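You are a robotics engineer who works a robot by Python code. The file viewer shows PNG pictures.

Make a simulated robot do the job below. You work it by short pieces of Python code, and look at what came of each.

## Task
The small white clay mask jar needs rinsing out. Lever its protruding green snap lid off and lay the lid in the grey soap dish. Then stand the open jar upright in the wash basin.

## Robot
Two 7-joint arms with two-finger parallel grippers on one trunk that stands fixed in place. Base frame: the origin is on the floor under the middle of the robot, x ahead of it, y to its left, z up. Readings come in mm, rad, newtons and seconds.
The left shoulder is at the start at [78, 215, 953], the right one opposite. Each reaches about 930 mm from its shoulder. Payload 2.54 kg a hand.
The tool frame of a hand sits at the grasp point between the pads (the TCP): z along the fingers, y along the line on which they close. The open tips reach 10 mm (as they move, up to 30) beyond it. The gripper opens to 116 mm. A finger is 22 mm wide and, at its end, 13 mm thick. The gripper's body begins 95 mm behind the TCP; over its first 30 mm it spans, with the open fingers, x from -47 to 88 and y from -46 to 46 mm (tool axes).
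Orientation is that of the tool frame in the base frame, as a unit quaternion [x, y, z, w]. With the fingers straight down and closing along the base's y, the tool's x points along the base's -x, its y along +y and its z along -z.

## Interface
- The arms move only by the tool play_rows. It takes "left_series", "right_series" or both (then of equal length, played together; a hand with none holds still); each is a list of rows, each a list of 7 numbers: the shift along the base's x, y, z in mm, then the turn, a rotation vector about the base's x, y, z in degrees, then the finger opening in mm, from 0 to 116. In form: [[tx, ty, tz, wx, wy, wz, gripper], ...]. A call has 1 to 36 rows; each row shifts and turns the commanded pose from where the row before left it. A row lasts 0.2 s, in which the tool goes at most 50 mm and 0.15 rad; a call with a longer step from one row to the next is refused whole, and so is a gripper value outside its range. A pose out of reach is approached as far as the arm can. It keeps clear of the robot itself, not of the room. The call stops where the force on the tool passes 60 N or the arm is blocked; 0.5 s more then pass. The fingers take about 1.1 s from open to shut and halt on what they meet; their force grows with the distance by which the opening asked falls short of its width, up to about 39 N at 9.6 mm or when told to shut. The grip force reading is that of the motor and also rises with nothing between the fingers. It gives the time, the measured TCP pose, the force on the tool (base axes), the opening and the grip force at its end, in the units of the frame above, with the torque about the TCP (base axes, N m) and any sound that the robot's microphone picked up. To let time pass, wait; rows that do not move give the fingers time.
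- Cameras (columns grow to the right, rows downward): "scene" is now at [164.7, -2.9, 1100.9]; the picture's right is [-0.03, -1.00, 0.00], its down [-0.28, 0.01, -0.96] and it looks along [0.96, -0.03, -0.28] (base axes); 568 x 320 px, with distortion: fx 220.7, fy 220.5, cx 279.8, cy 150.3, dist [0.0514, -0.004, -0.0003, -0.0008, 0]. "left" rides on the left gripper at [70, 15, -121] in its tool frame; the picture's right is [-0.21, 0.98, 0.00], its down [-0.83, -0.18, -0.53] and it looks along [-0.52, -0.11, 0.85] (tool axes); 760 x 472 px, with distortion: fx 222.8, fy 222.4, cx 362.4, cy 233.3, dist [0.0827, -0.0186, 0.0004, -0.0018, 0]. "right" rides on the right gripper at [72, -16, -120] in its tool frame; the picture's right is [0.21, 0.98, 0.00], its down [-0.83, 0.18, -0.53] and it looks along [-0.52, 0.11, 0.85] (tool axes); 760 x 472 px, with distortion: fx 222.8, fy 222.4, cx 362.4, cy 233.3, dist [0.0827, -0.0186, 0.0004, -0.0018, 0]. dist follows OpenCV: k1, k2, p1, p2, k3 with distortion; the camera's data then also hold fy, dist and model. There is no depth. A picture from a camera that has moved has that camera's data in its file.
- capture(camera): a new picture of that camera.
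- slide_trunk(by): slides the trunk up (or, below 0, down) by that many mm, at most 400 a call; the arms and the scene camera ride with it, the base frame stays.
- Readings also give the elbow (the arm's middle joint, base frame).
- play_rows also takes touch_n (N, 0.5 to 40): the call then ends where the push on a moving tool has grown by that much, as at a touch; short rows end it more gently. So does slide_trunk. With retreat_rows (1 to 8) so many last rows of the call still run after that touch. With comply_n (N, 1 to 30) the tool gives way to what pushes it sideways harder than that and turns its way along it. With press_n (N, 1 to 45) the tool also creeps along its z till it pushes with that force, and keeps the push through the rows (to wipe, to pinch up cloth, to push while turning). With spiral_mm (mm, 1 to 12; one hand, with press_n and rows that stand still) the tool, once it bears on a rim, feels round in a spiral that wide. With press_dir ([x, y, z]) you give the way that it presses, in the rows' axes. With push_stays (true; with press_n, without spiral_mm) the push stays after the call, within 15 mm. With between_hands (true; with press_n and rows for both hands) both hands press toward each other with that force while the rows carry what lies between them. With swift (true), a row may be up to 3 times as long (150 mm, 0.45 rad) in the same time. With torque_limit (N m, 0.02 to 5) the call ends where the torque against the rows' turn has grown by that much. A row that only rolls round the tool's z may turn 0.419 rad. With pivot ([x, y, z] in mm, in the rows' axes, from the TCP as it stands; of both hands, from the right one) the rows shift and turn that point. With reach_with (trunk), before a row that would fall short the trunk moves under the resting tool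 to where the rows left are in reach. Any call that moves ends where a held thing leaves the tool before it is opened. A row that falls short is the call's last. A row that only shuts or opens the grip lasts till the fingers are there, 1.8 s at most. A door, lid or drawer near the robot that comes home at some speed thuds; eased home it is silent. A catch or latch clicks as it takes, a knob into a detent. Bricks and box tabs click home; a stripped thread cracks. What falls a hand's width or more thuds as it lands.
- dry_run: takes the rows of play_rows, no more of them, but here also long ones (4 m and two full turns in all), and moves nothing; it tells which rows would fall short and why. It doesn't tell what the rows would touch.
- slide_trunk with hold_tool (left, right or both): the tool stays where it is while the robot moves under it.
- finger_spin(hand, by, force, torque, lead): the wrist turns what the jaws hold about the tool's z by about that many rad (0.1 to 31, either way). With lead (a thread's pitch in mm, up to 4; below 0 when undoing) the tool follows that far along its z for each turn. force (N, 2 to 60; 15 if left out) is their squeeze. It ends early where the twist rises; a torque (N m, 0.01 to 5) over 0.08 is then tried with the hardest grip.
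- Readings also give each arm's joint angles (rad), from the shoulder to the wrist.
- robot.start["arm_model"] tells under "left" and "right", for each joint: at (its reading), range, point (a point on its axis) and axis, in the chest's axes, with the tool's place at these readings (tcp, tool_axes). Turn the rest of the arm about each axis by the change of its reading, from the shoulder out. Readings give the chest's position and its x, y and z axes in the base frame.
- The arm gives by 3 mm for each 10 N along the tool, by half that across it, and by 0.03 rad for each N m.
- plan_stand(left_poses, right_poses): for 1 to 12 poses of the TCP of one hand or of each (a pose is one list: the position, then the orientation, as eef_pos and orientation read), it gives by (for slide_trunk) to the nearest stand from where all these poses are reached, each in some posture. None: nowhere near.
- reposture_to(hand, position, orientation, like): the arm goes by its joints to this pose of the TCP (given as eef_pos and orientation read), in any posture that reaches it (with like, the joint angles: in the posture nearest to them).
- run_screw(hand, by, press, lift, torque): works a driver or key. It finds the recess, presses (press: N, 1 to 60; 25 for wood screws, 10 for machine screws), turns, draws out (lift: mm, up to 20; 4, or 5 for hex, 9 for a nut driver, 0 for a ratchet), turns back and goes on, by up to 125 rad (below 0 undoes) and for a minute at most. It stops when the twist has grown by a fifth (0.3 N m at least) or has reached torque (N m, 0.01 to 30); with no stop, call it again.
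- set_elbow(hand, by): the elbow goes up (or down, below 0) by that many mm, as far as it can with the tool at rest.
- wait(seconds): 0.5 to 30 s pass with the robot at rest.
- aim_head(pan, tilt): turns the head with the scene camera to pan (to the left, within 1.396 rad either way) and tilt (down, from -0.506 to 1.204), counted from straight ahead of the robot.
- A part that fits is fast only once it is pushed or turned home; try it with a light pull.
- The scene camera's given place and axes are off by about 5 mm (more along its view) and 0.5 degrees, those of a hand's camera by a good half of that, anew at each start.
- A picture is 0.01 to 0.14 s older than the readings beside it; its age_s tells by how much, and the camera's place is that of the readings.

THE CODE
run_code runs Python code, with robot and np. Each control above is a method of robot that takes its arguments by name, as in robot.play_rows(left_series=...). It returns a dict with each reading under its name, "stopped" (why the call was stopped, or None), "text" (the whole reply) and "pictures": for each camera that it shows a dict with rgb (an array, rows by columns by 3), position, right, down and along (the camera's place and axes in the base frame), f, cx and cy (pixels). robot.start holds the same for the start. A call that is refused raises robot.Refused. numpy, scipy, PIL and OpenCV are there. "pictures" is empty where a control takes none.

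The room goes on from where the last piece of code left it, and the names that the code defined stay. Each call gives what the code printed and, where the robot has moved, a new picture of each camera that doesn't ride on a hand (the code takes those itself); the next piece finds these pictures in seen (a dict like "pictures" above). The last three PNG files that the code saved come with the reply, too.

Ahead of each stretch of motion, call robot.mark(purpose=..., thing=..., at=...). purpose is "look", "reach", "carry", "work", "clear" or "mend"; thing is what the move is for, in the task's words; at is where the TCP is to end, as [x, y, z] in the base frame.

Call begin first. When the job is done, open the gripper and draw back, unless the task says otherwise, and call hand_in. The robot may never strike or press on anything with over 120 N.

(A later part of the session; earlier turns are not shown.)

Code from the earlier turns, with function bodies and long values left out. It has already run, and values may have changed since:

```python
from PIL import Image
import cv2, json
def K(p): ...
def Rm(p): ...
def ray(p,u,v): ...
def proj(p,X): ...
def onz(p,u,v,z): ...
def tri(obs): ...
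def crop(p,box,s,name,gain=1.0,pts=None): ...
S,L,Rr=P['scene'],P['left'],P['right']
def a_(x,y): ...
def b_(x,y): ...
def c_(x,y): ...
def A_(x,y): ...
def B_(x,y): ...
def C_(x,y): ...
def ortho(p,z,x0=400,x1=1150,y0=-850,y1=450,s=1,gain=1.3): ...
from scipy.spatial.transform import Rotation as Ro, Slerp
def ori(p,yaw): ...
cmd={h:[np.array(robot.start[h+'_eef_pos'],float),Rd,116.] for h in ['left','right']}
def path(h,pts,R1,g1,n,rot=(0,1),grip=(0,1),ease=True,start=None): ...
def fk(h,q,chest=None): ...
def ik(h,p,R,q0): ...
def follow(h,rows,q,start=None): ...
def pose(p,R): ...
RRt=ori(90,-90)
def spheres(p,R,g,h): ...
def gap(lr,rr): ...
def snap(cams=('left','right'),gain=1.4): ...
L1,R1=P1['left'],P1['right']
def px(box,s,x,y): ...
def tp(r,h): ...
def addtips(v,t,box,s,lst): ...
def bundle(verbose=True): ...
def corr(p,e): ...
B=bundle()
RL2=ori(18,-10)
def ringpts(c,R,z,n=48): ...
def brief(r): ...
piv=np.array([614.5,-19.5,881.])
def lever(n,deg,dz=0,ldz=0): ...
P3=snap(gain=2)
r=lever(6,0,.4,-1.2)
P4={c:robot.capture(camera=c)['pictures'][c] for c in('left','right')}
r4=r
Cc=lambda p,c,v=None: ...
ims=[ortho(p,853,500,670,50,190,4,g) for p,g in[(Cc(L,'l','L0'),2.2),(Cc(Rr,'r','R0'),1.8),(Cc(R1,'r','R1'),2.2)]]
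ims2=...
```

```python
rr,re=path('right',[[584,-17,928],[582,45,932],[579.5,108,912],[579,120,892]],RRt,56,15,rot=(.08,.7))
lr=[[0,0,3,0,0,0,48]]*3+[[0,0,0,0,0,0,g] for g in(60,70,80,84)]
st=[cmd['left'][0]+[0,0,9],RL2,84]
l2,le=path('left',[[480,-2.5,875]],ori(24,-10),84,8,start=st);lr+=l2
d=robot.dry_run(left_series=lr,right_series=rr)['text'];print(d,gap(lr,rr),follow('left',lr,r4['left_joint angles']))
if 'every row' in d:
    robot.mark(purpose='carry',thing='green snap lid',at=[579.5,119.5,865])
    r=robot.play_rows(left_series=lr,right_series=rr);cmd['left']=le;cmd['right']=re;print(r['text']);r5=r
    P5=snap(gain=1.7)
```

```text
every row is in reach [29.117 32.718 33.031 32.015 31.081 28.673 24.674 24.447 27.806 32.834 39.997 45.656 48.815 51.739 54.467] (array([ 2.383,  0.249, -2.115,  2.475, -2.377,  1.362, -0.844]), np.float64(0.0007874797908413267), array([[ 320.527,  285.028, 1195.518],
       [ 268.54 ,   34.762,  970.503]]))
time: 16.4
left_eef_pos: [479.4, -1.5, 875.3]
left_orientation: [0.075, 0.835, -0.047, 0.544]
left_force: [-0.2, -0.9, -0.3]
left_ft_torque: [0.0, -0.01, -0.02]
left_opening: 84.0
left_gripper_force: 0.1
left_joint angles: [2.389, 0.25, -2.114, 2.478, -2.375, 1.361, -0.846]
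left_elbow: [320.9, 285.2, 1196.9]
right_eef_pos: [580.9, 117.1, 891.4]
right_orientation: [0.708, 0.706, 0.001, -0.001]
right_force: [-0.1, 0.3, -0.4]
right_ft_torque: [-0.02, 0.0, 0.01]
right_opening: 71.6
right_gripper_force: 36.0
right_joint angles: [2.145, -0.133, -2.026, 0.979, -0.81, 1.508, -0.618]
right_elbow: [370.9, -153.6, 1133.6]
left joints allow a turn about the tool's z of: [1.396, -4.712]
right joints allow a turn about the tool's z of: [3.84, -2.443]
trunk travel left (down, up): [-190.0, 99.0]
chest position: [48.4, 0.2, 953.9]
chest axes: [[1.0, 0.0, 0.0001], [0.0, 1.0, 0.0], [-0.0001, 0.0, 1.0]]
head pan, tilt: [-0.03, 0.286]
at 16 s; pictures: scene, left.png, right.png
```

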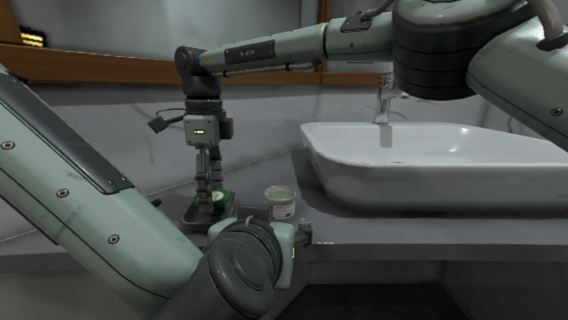

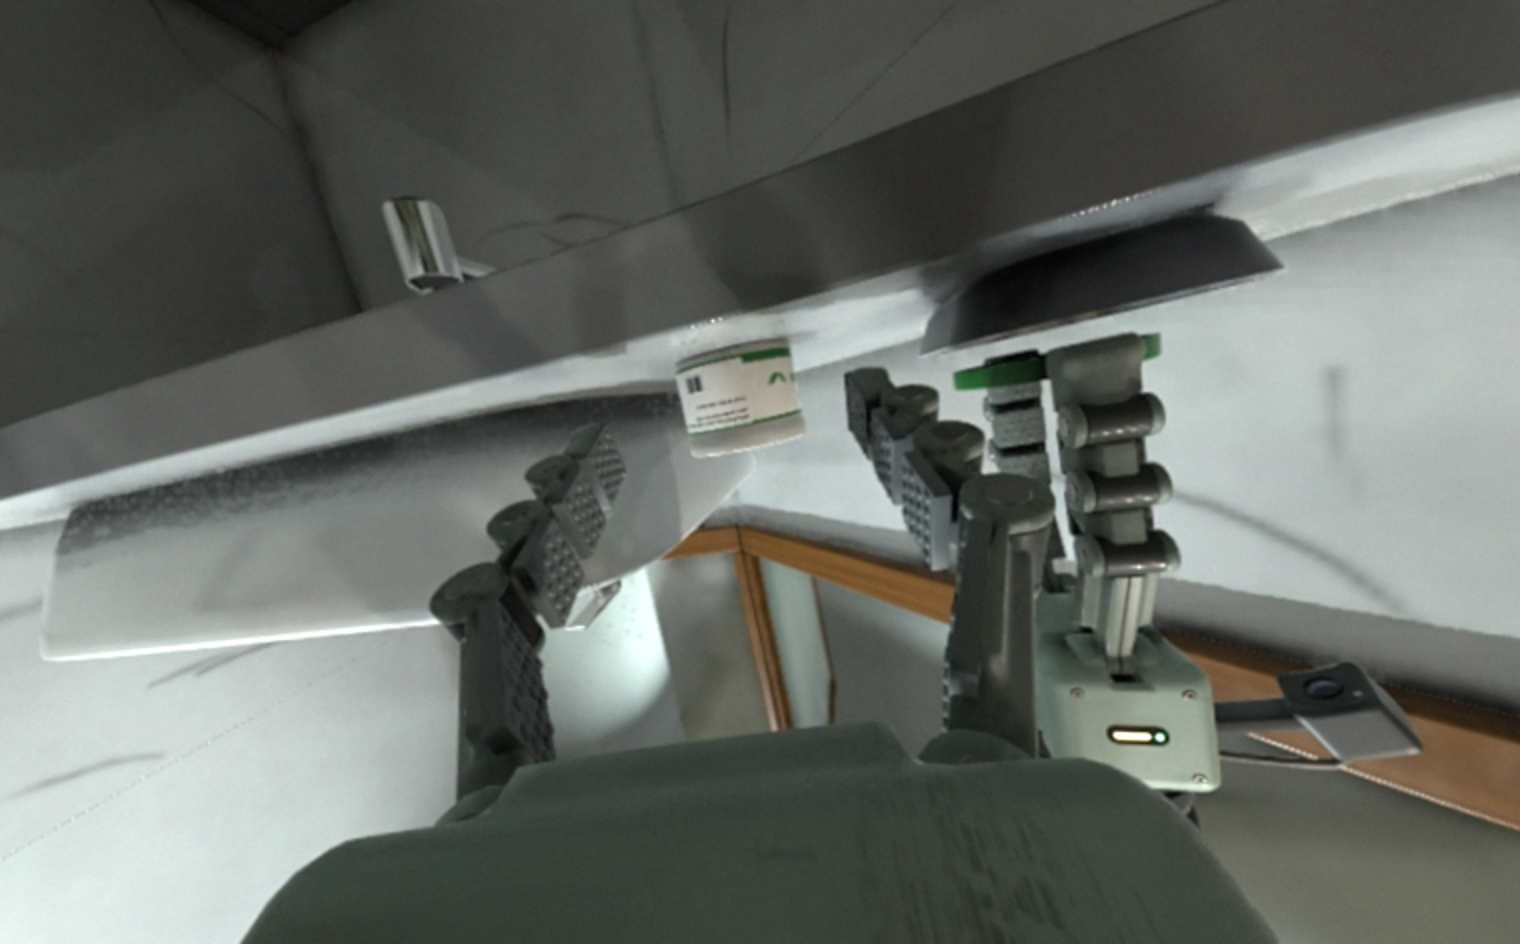

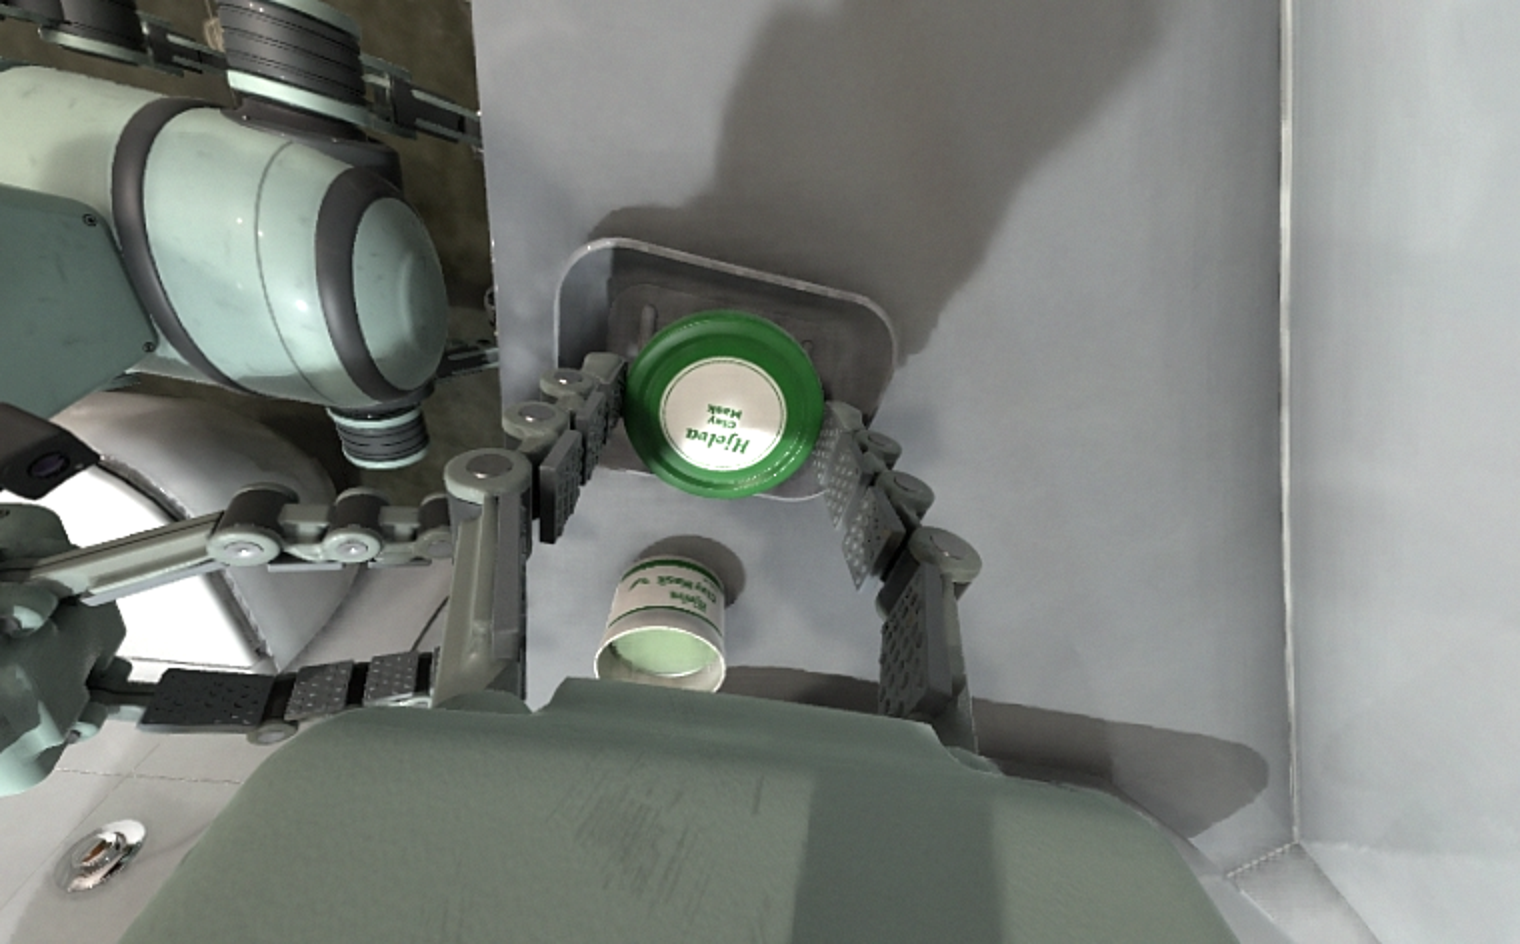

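```python
R5=Cc(P5['right'],'r');L5=Cc(P5['left'],'l')
Image.fromarray(np.concatenate([ortho(R5,855,500,670,50,190,4,2),ortho(R5,873,500,670,50,190,4,2),ortho(R5,882,500,670,-90,50,4,1.7)],1)).save('a.png')
crop(L5,(320,150,420,245),9,'b.png',2,proj(L5,np.r_[ringpts((580,-20),31,882),ringpts((580,-20),30,833.3)]))
```

```text
at 16 s; pictures: a.png, b.png
```

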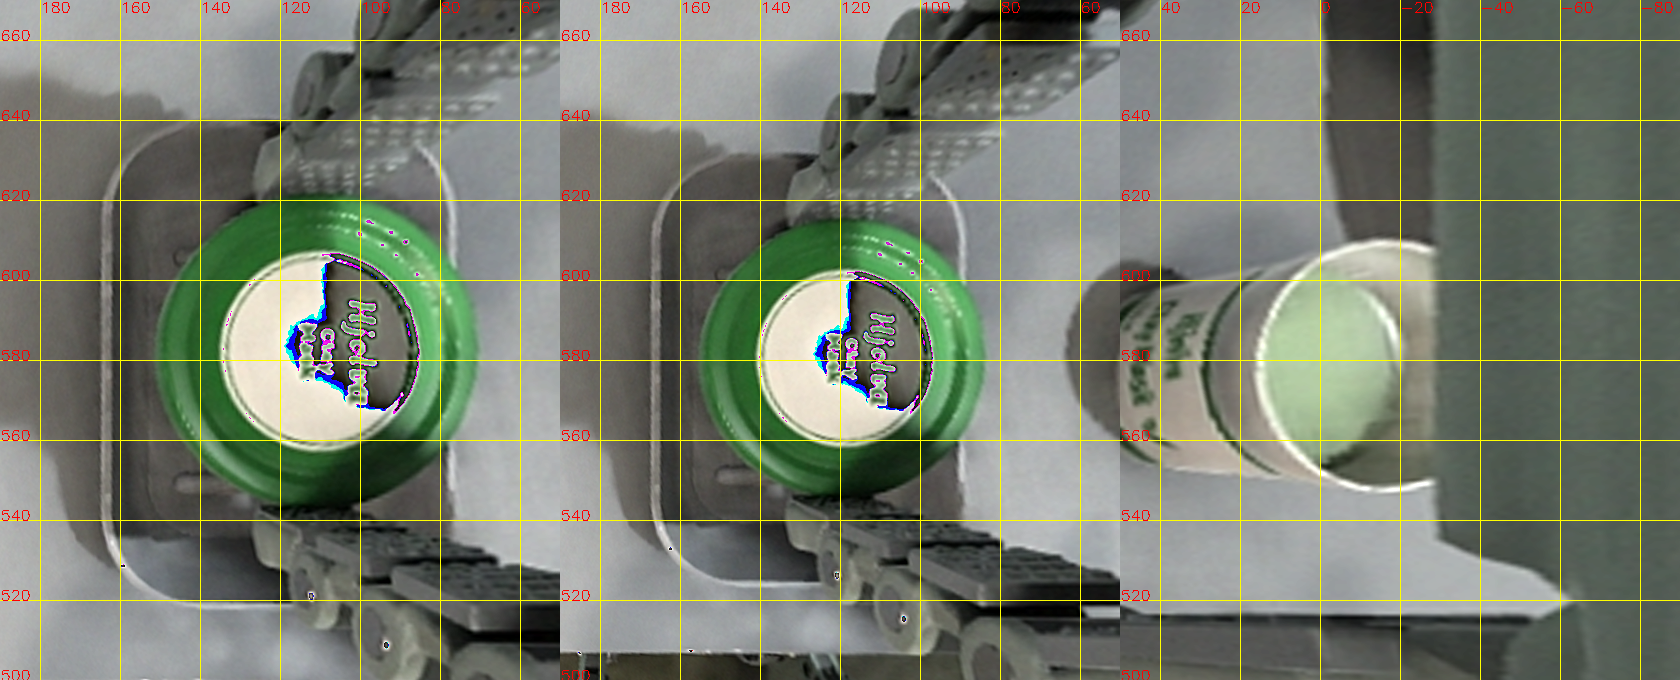

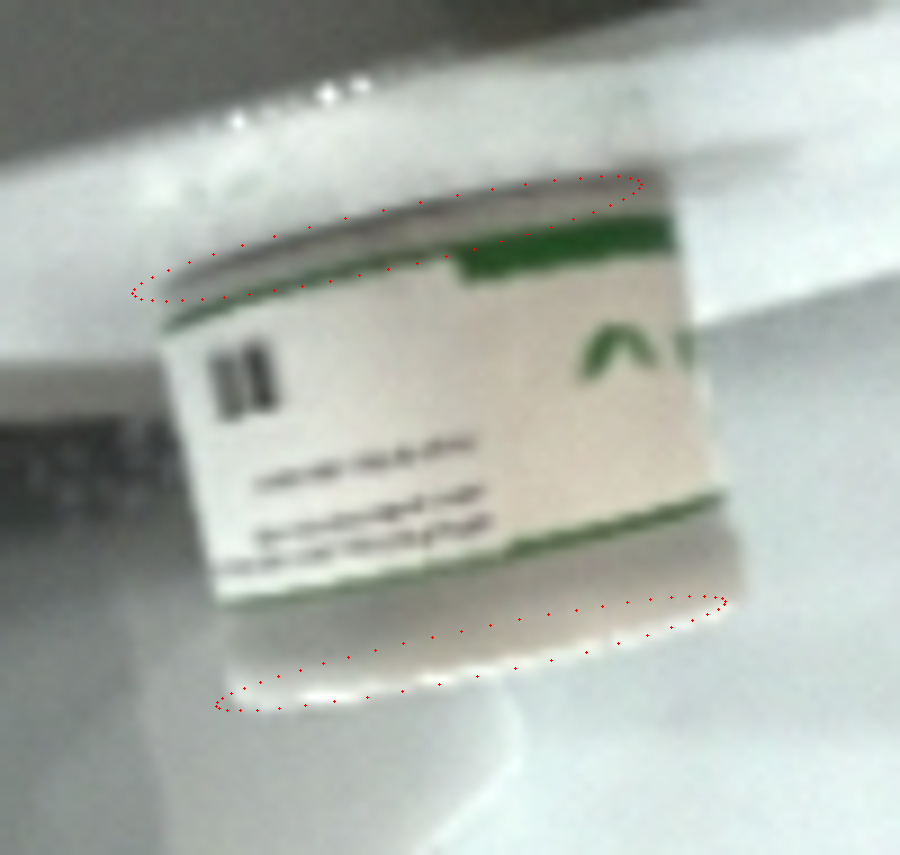

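```python
robot.mark(purpose='carry',thing='green snap lid',at=[579.5,119.5,865])
rows=[[-.4,.4,-5,0,0,0,56]]*2+[[0,0,-5,0,0,0,56]]*2+[[0,0,-2.5,0,0,0,56]]*4
r=robot.play_rows(right_series=rows,touch_n=2.5);print(r['text']);r6=r
P6=snap(gain=1.7)
```

```text
time: 18.5
left_eef_pos: [479.3, -1.6, 875.1]
left_orientation: [0.077, 0.835, -0.047, 0.543]
left_force: [0.8, 0.4, -0.2]
left_ft_torque: [0.03, 0.01, -0.01]
left_opening: 84.0
left_gripper_force: 0.1
left_joint angles: [2.389, 0.25, -2.114, 2.478, -2.375, 1.361, -0.846]
left_elbow: [320.9, 285.2, 1196.9]
right_eef_pos: [580.2, 119.4, 865.5]
right_orientation: [0.708, 0.706, 0.001, -0.001]
right_force: [0.2, 1.3, 0.5]
right_ft_torque: [0.01, 0.04, -0.03]
right_opening: 71.6
right_gripper_force: 35.7
right_joint angles: [2.117, -0.127, -2.037, 1.025, -0.829, 1.461, -0.595]
right_elbow: [377.5, -152.3, 1126.4]
right joints allow a turn about the tool's z of: [3.84, -2.443]
trunk travel left (down, up): [-190.0, 99.0]
chest position: [48.5, 0.2, 953.8]
chest axes: [[1.0, 0.0, 0.0001], [0.0, 1.0, 0.0], [-0.0001, 0.0, 1.0]]
head pan, tilt: [-0.03, 0.286]
stopped in row 8 (right hand): the force on the tool changed by as much as was asked; the commanded pose now lies on the row's line, as far along as the tool got
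at 19 s; pictures: scene, left.png, right.png
```

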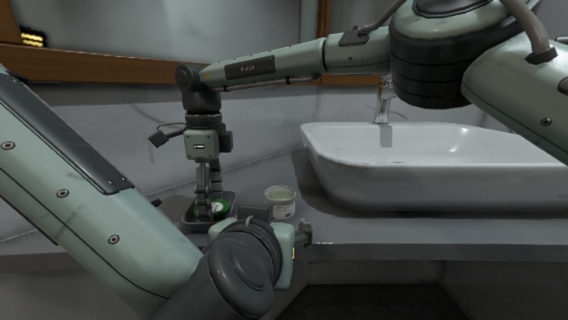

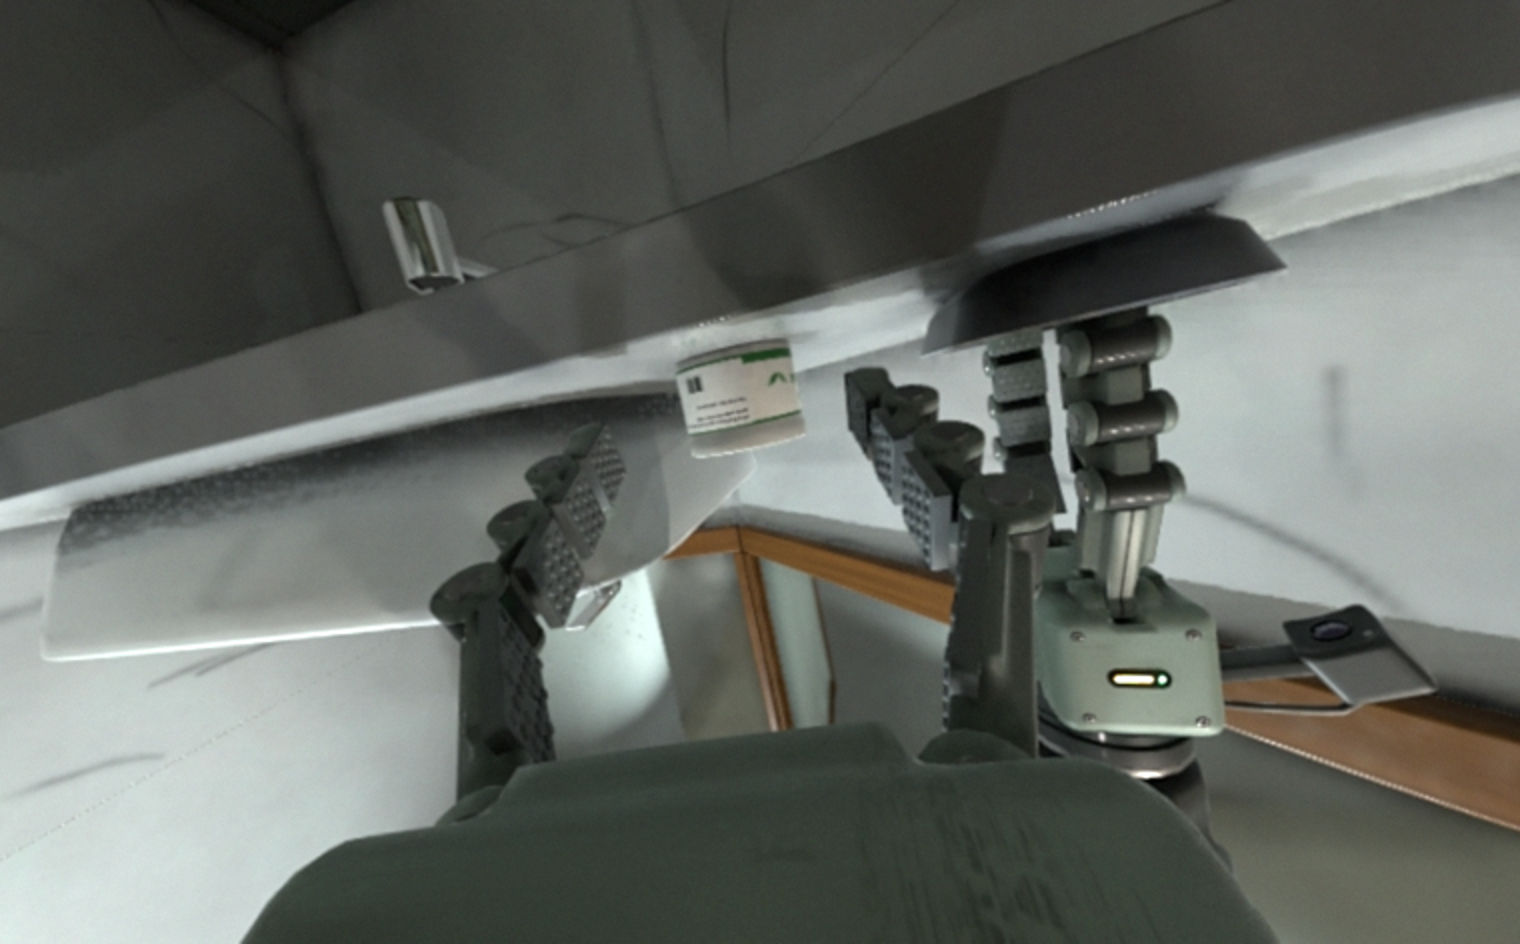

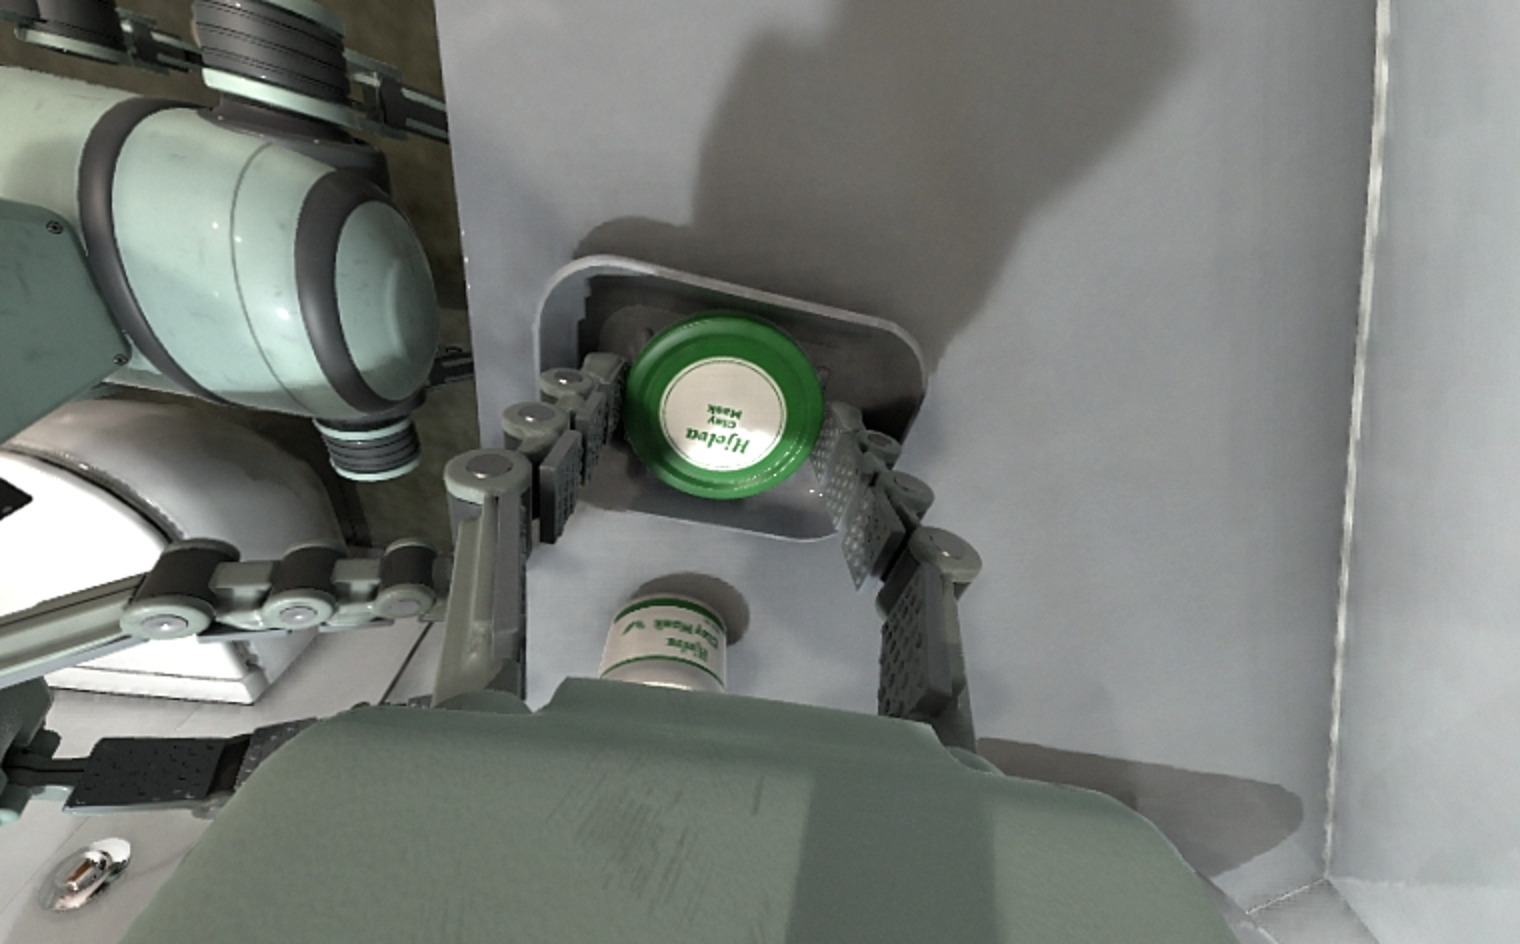

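```python
Sc,L0c,R0c,R1c=Cc(S,'s','S'),Cc(L,'l','L0'),Cc(Rr,'r','R0'),Cc(R1,'r','R1')
for z in[835,845,855]: print(z,'drain far edge',onz(Sc,*A_(588,511)[1:],z),'drain +y edge',onz(R0c,*C_(932,680)[1:],z))
for z in[945,950,955]:
    print('rim',z,onz(Sc,*A_(600,535)[1:],z),onz(L0c,*B_(700,258)[1:],z),onz(R0c,*C_(1100,545)[1:],z))
def enh(p,box,s,lo,hi):
    g=cv2.GaussianBlur(p['rgb'].mean(2),(0,0),1.0);g=np.clip((g-lo)/(hi-lo),0,1)*255
    q=dict(p);q['rgb']=np.repeat(g[...,None],3,2).astype('u1');return q
G=np.array([[x,y,850] for x in range(600,901,50) for y in range(-150,-651,-50)])
print(R1['rgb'][345:380:10,540:600:20].mean(2),L['rgb'][290:360:20,60:160:30].mean(2))
q=enh(L0c,0,0,115,160);Image.fromarray(ortho(q,850,520,1100,-800,-80,1.5,1.)).save('a.png')
q=enh(R1c,0,0,130,200);Image.fromarray(ortho(q,850,520,1100,-800,-80,1.5,1.)).save('b.png')
q=enh(R0c,0,0,130,200);Image.fromarray(ortho(q,850,520,1100,-800,-80,1.5,1.)).save('c.png')
```

```text
835 drain far edge [ 881.756 -430.365  835.   ] drain +y edge [ 837.841 -382.6    835.   ]
845 drain far edge [ 854.442 -413.936  845.   ] drain +y edge [ 821.648 -376.799  845.   ]
855 drain far edge [ 827.128 -397.506  855.   ] drain +y edge [ 805.455 -370.997  855.   ]
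rim 945 [ 555.425 -239.982  945.   ] [ 545.289 -217.018  945.   ] [ 552.15  -245.703  945.   ]
rim 950 [ 542.638 -232.092  950.   ] [ 542.944 -211.433  950.   ] [ 546.067 -244.17   950.   ]
rim 955 [ 529.851 -224.202  955.   ] [ 540.6   -205.848  955.   ] [ 539.983 -242.637  955.   ]
[[177.    178.    178.333]
 [182.    179.333 177.667]
 [181.333 178.667 180.   ]
 [179.333 179.    177.   ]] [[142.    155.    152.    150.   ]
 [140.667 146.    149.    149.   ]
 [134.667 136.333 142.667 147.   ]
 [136.333 134.333 139.    143.   ]]
at 19 s; pictures: a.png, b.png, c.png
```

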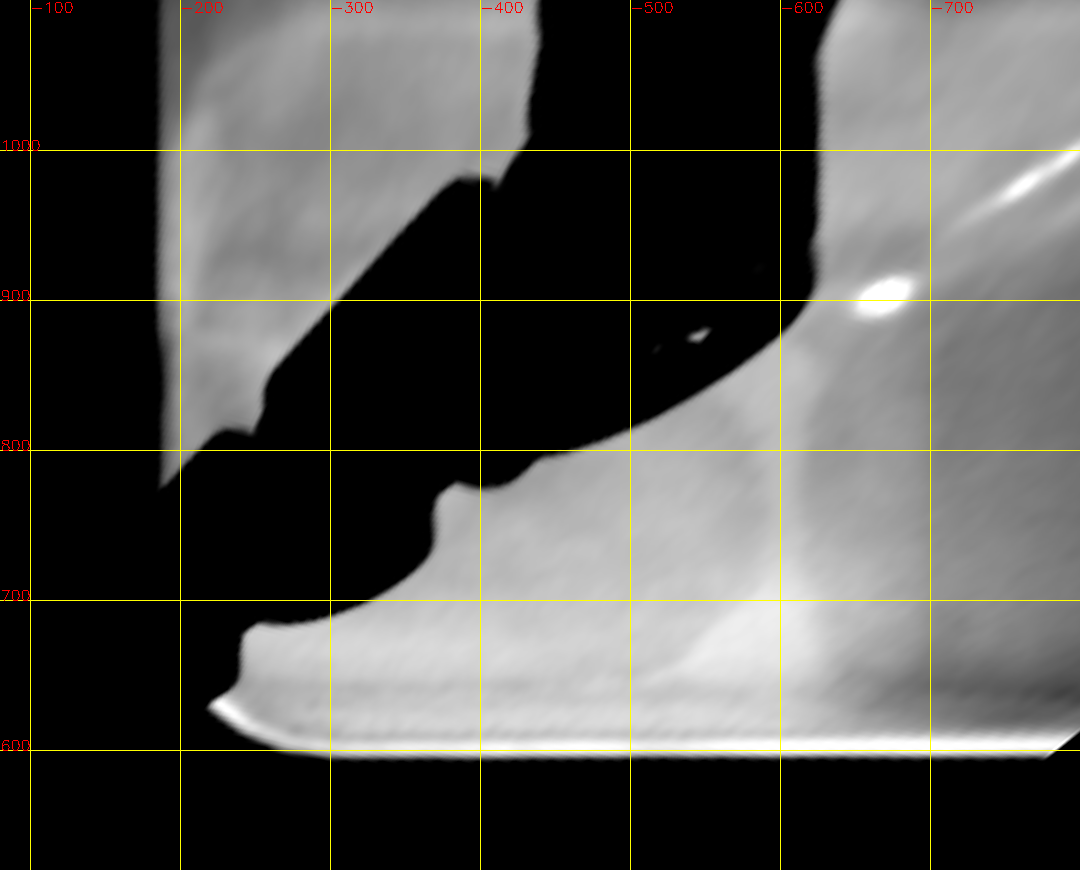

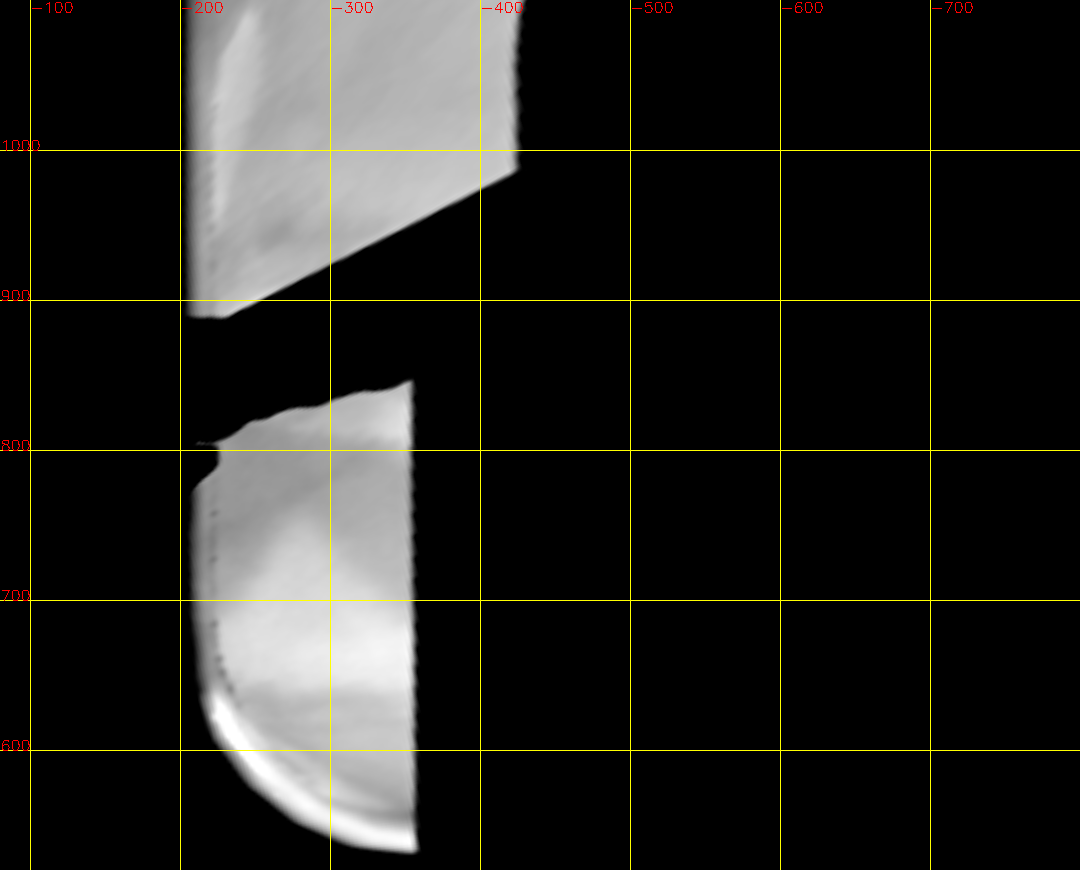

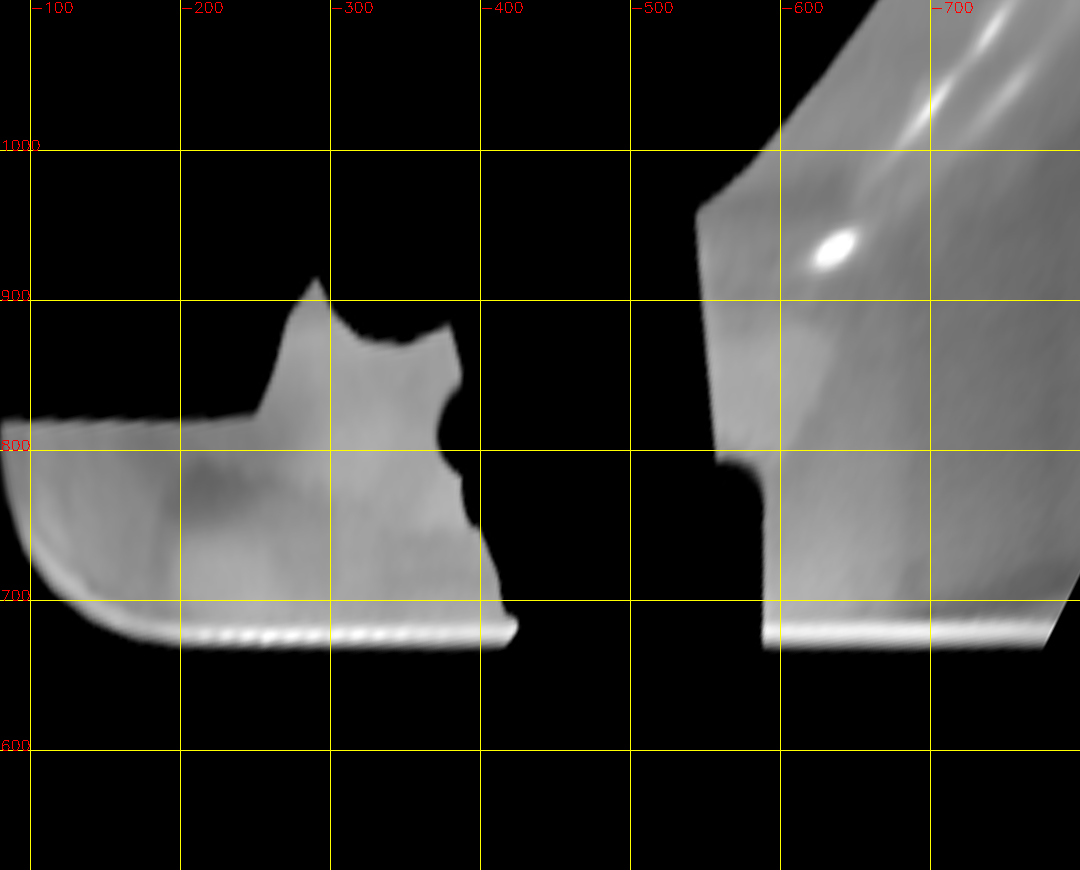

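```python
cmd['right']=[np.array([578.2,120.8,865.5]),RRt,56]
RJ=ori(70,-50);tj=np.array([578.3,-17.3,866])-12*RJ.apply([0,0,1])
rel=[[0,0,0,0,0,0,79]]
up=[[0,0,3,0,0,0,79],[0,0,9,0,0,0,79],[0,0,14,0,0,0,79]]
st=[cmd['right'][0]+[0,0,26],RRt,79]
rr,re=path('right',[[578,100,922],[574,30,932],tj+[-2,6,42],tj],RJ,88,15,rot=(.05,.78),grip=(.05,.5),start=st)
rr=up+rr
RB=ori(70,-35);tb=np.array([730,-305,850+32.7+22])-12*RB.apply([0,0,1])
cr,ce=path('right',[tj+[2,0,70],[590,-45,1015],[640,-135,1030],[705,-255,1005],tb+[-2,3,40],tb],RB,54,22,rot=(.2,.8),start=[tj,RJ,54])
print(tj,gap([[0]*6+[84]]*len(rr),rr))
d=robot.dry_run(right_series=rel+rr)['text'];print(d)
d2=robot.dry_run(right_series=[[*map(float,np.sum(rr,0)[:6]),88]]+cr+[[0,0,-30,0,0,0,54]])['text'];print(d2)
if 'every row' in d and 'every row' in d2 and gap([[0]*6+[84]]*len(rr),rr).min()>8:
    robot.mark(purpose='clear',thing='green snap lid',at=[579,120,891])
    r=robot.play_rows(right_series=rel);brief(r)
    if r['right_opening']>76:
        robot.mark(purpose='reach',thing='open clay mask jar',at=[float(v) for v in tj])
        r=robot.play_rows(right_series=rr);cmd['right']=re;print(r['text']);r7=r
    P7=snap(gain=1.7)
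```

```text
[575.662 -14.156 877.276] [49.469 49.175 49.82  48.533 45.722 41.532 35.571 28.557 25.572 30.742 42.904 52.251 42.221 37.876 32.677 28.748 27.303 26.203]
every row is in reach
every row is in reach
t 19.3 stop None []
  left [479.4, -1.5, 875.3] [0.076, 0.835, -0.047, 0.543] F [0.0, 0.1, -0.6] T [0.0, -0.05, 0.04] 84.0 0.0
  right [580.1, 119.4, 865.5] [0.708, 0.706, 0.001, -0.001] F [-0.6, 0.6, -0.6] T [-0.02, 0.01, 0.01] 78.2 0.0
time: 23.3
left_eef_pos: [479.4, -1.5, 875.1]
left_orientation: [0.075, 0.835, -0.046, 0.543]
left_force: [-0.2, -0.9, 0.0]
left_ft_torque: [0.03, -0.02, 0.0]
left_opening: 84.0
left_gripper_force: 0.0
left_joint angles: [2.388, 0.248, -2.115, 2.478, -2.377, 1.363, -0.845]
left_elbow: [320.1, 284.1, 1197.0]
right_eef_pos: [576.5, -14.6, 878.5]
right_orientation: [0.417, 0.892, -0.074, 0.157]
right_force: [0.5, -0.2, -0.3]
right_ft_torque: [-0.01, 0.0, -0.01]
right_opening: 87.5
right_gripper_force: 0.0
right_joint angles: [2.264, 0.117, -2.08, 1.475, -1.145, 1.461, -1.134]
right_elbow: [352.3, -239.3, 1166.5]
right joints allow a turn about the tool's z of: [4.363, -1.92]
trunk travel left (down, up): [-190.0, 99.0]
chest position: [47.5, -0.3, 953.7]
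chest axes: [[1.0, 0.0, -0.0001], [0.0, 1.0, -0.0001], [0.0001, 0.0001, 1.0]]
head pan, tilt: [-0.03, 0.286]
at 23 s; pictures: scene, left.png, right.png
```

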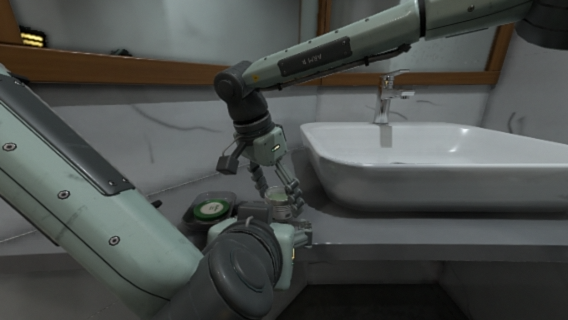

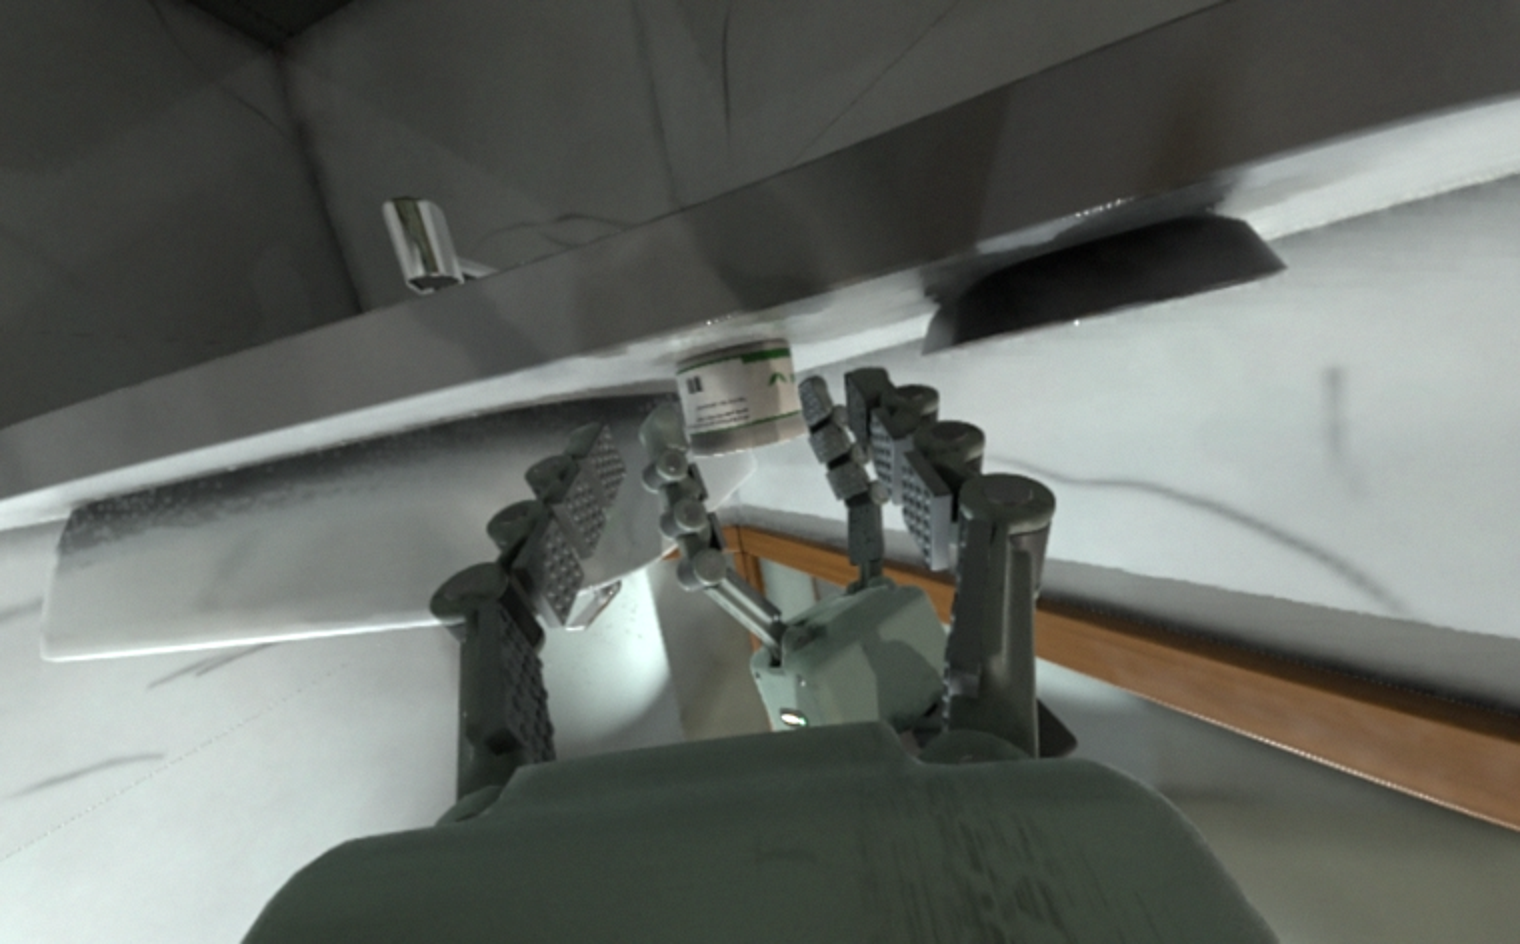

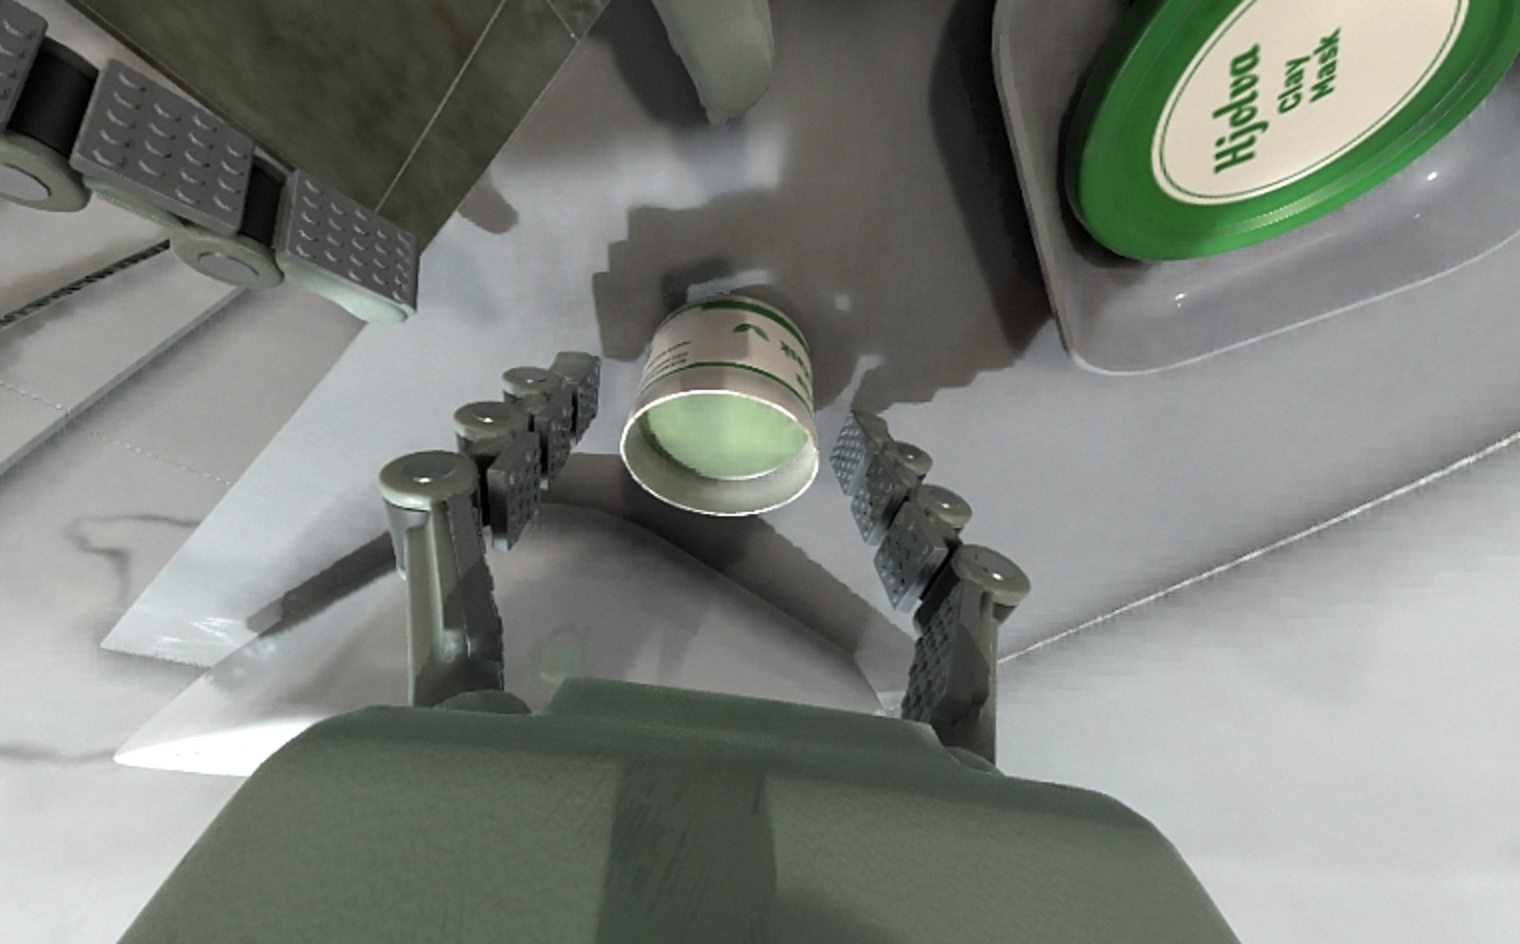

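```python
cr,ce=path('right',[tj+[2,0,70],[588,-36,1016],[640,-135,1032],[705,-255,1005],tb+[-2,3,40],tb],RB,54,22,rot=(.2,.8),start=[tj,RJ,54])
X=tj+np.cumsum(np.array(cr)[:,:3],0)
def sd(x,y):
    q=np.abs([x-780,y+398])-[238-85,300-85];return np.linalg.norm(np.maximum(q,0))+min(max(q),0)-85
cl=[np.hypot(max(abs(sd(x+3,y-3)+7)-7-34,0),max(z-44-950,0)) for x,y,z in X];print(np.round(cl))
d=robot.dry_run(right_series=cr)['text'];print(d)
if min(cl)>18 and 'every row' in d:
    robot.mark(purpose='reach',thing='open clay mask jar',at=[float(v) for v in tj])
    r=robot.play_rows(right_series=[[0,0,0,0,0,0,54]]);brief(r)
    if 58<r['right_opening']<65 and r['right_gripper_force']>12:
        robot.mark(purpose='carry',thing='open clay mask jar',at=[float(v) for v in tb-[0,0,22]])
        r=robot.play_rows(right_series=cr);cmd['right']=ce;print(r['text']);r8=r
    P8=snap(('right',),gain=1.2)
```

```text
[ 54.  54.  54.  53.  52.  45.  38.  32.  33.  36.  38.  40.  54.  74.  94. 113. 127. 134. 138. 139. 139. 140.]
every row is in reach
t 24.2 stop None []
  left [479.4, -1.5, 875.3] [0.076, 0.835, -0.047, 0.543] F [0.3, 0.1, -0.1] T [0.01, 0.02, -0.01] 84.0 0.1
  right [576.6, -14.6, 878.7] [0.417, 0.892, -0.074, 0.157] F [0.1, 0.6, 0.5] T [0.01, 0.04, -0.03] 62.1 30.7
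time: 29.1
left_eef_pos: [479.5, -1.6, 875.2]
left_orientation: [0.076, 0.835, -0.047, 0.543]
left_force: [-0.9, -0.8, -1.0]
left_ft_torque: [0.01, -0.02, 0.0]
left_opening: 84.0
left_gripper_force: 0.1
left_joint angles: [2.389, 0.25, -2.114, 2.478, -2.375, 1.361, -0.846]
left_elbow: [319.9, 284.1, 1198.6]
right_eef_pos: [729.3, -304.3, 916.7]
right_orientation: [0.297, 0.939, -0.054, 0.166]
right_force: [0.3, 0.6, -1.3]
right_ft_torque: [-0.01, -0.01, 0.02]
right_opening: 62.1
right_gripper_force: 30.2
right_joint angles: [2.138, 0.527, -2.121, 1.061, -1.339, 1.431, -2.107]
right_elbow: [342.9, -373.6, 1112.4]
right joints allow a turn about the tool's z of: [5.061, -0.873]
trunk travel left (down, up): [-190.0, 99.0]
chest position: [47.4, 0.2, 954.0]
chest axes: [[1.0, 0.0, -0.0001], [0.0, 1.0, 0.0001], [0.0001, -0.0001, 1.0]]
head pan, tilt: [-0.03, 0.286]
at 29 s; pictures: scene, right.png
```

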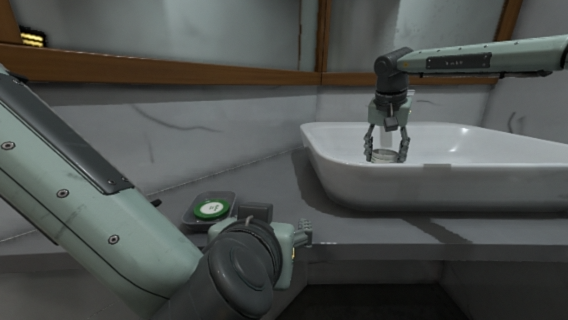

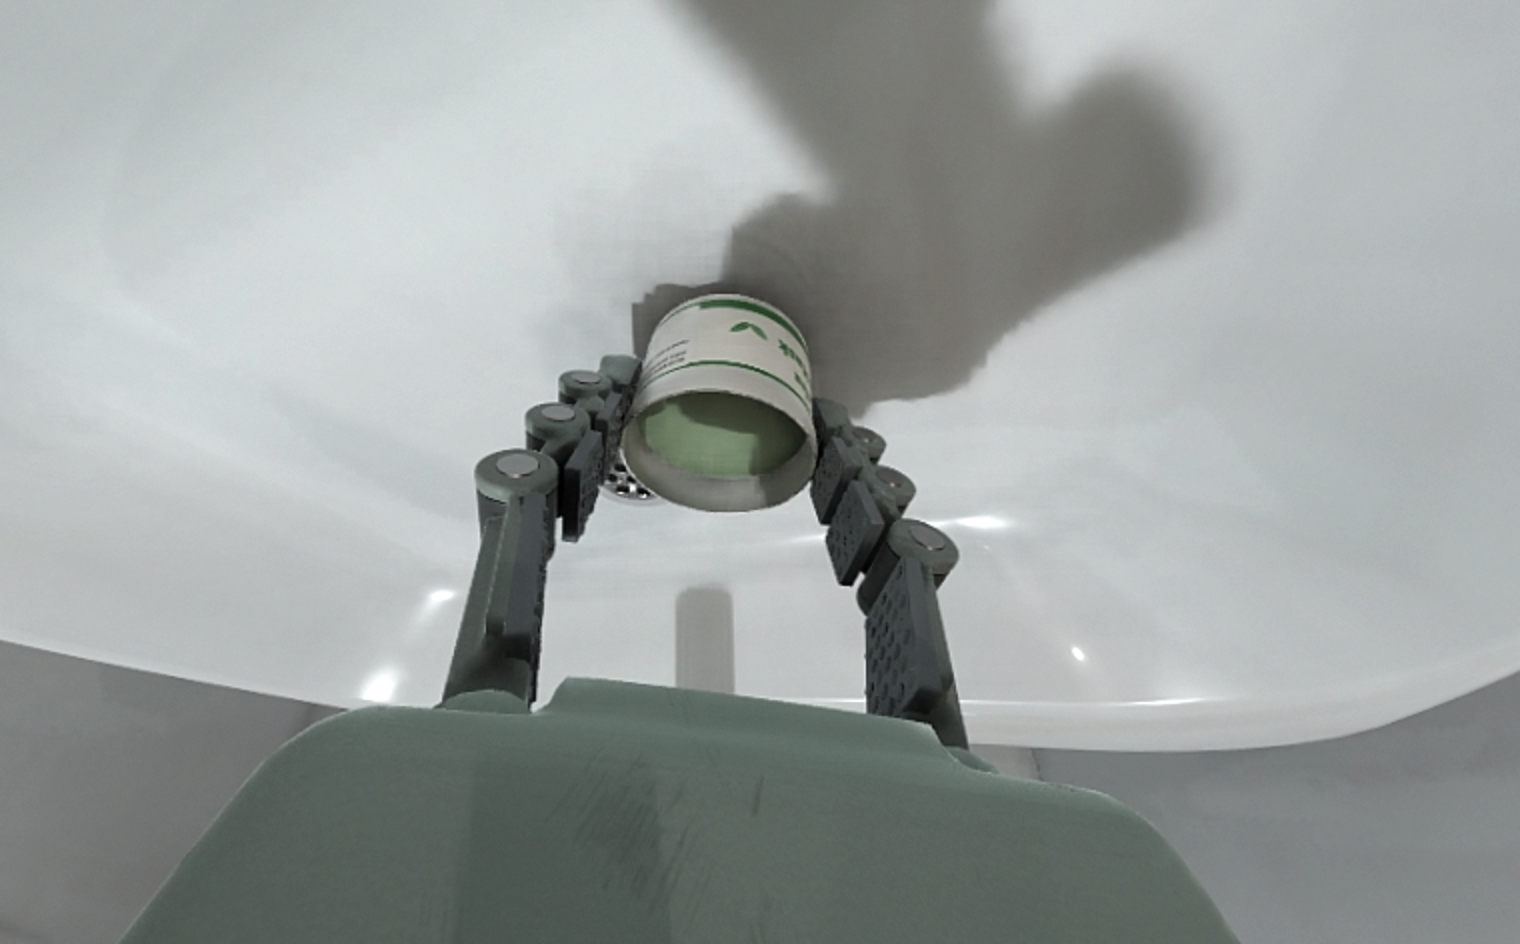

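```python
robot.mark(purpose='carry',thing='open clay mask jar',at=[729,-304,893])
r=robot.play_rows(right_series=[[0,0,-4,0,0,0,54]]*3+[[0,0,-3,0,0,0,54]]*10,touch_n=3.5);print(r['text']);r9=r
P9=snap(('right',),gain=1.2)
```

```text
time: 30.7
left_eef_pos: [479.3, -1.6, 875.1]
left_orientation: [0.076, 0.835, -0.047, 0.544]
left_force: [0.5, 0.6, -0.4]
left_ft_torque: [0.03, 0.02, 0.01]
left_opening: 84.0
left_gripper_force: 0.0
left_joint angles: [2.388, 0.25, -2.114, 2.478, -2.375, 1.361, -0.846]
left_elbow: [319.9, 284.1, 1198.6]
right_eef_pos: [728.4, -304.4, 903.0]
right_orientation: [0.296, 0.939, -0.052, 0.167]
right_force: [-0.1, -0.1, 0.9]
right_ft_torque: [0.02, 0.01, 0.0]
right_opening: 62.1
right_gripper_force: 30.8
right_joint angles: [2.129, 0.545, -2.124, 1.1, -1.353, 1.41, -2.082]
right_elbow: [342.2, -379.2, 1108.5]
right joints allow a turn about the tool's z of: [5.061, -0.873]
trunk travel left (down, up): [-190.0, 99.0]
chest position: [47.3, 0.3, 954.0]
chest axes: [[1.0, 0.0, 0.0], [0.0, 1.0, 0.0], [0.0, 0.0, 1.0]]
head pan, tilt: [-0.03, 0.286]
stopped in row 6 (right hand): the force on the tool changed by as much as was asked; the commanded pose now lies on the row's line, as far along as the tool got
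at 31 s; pictures: scene, right.png
```

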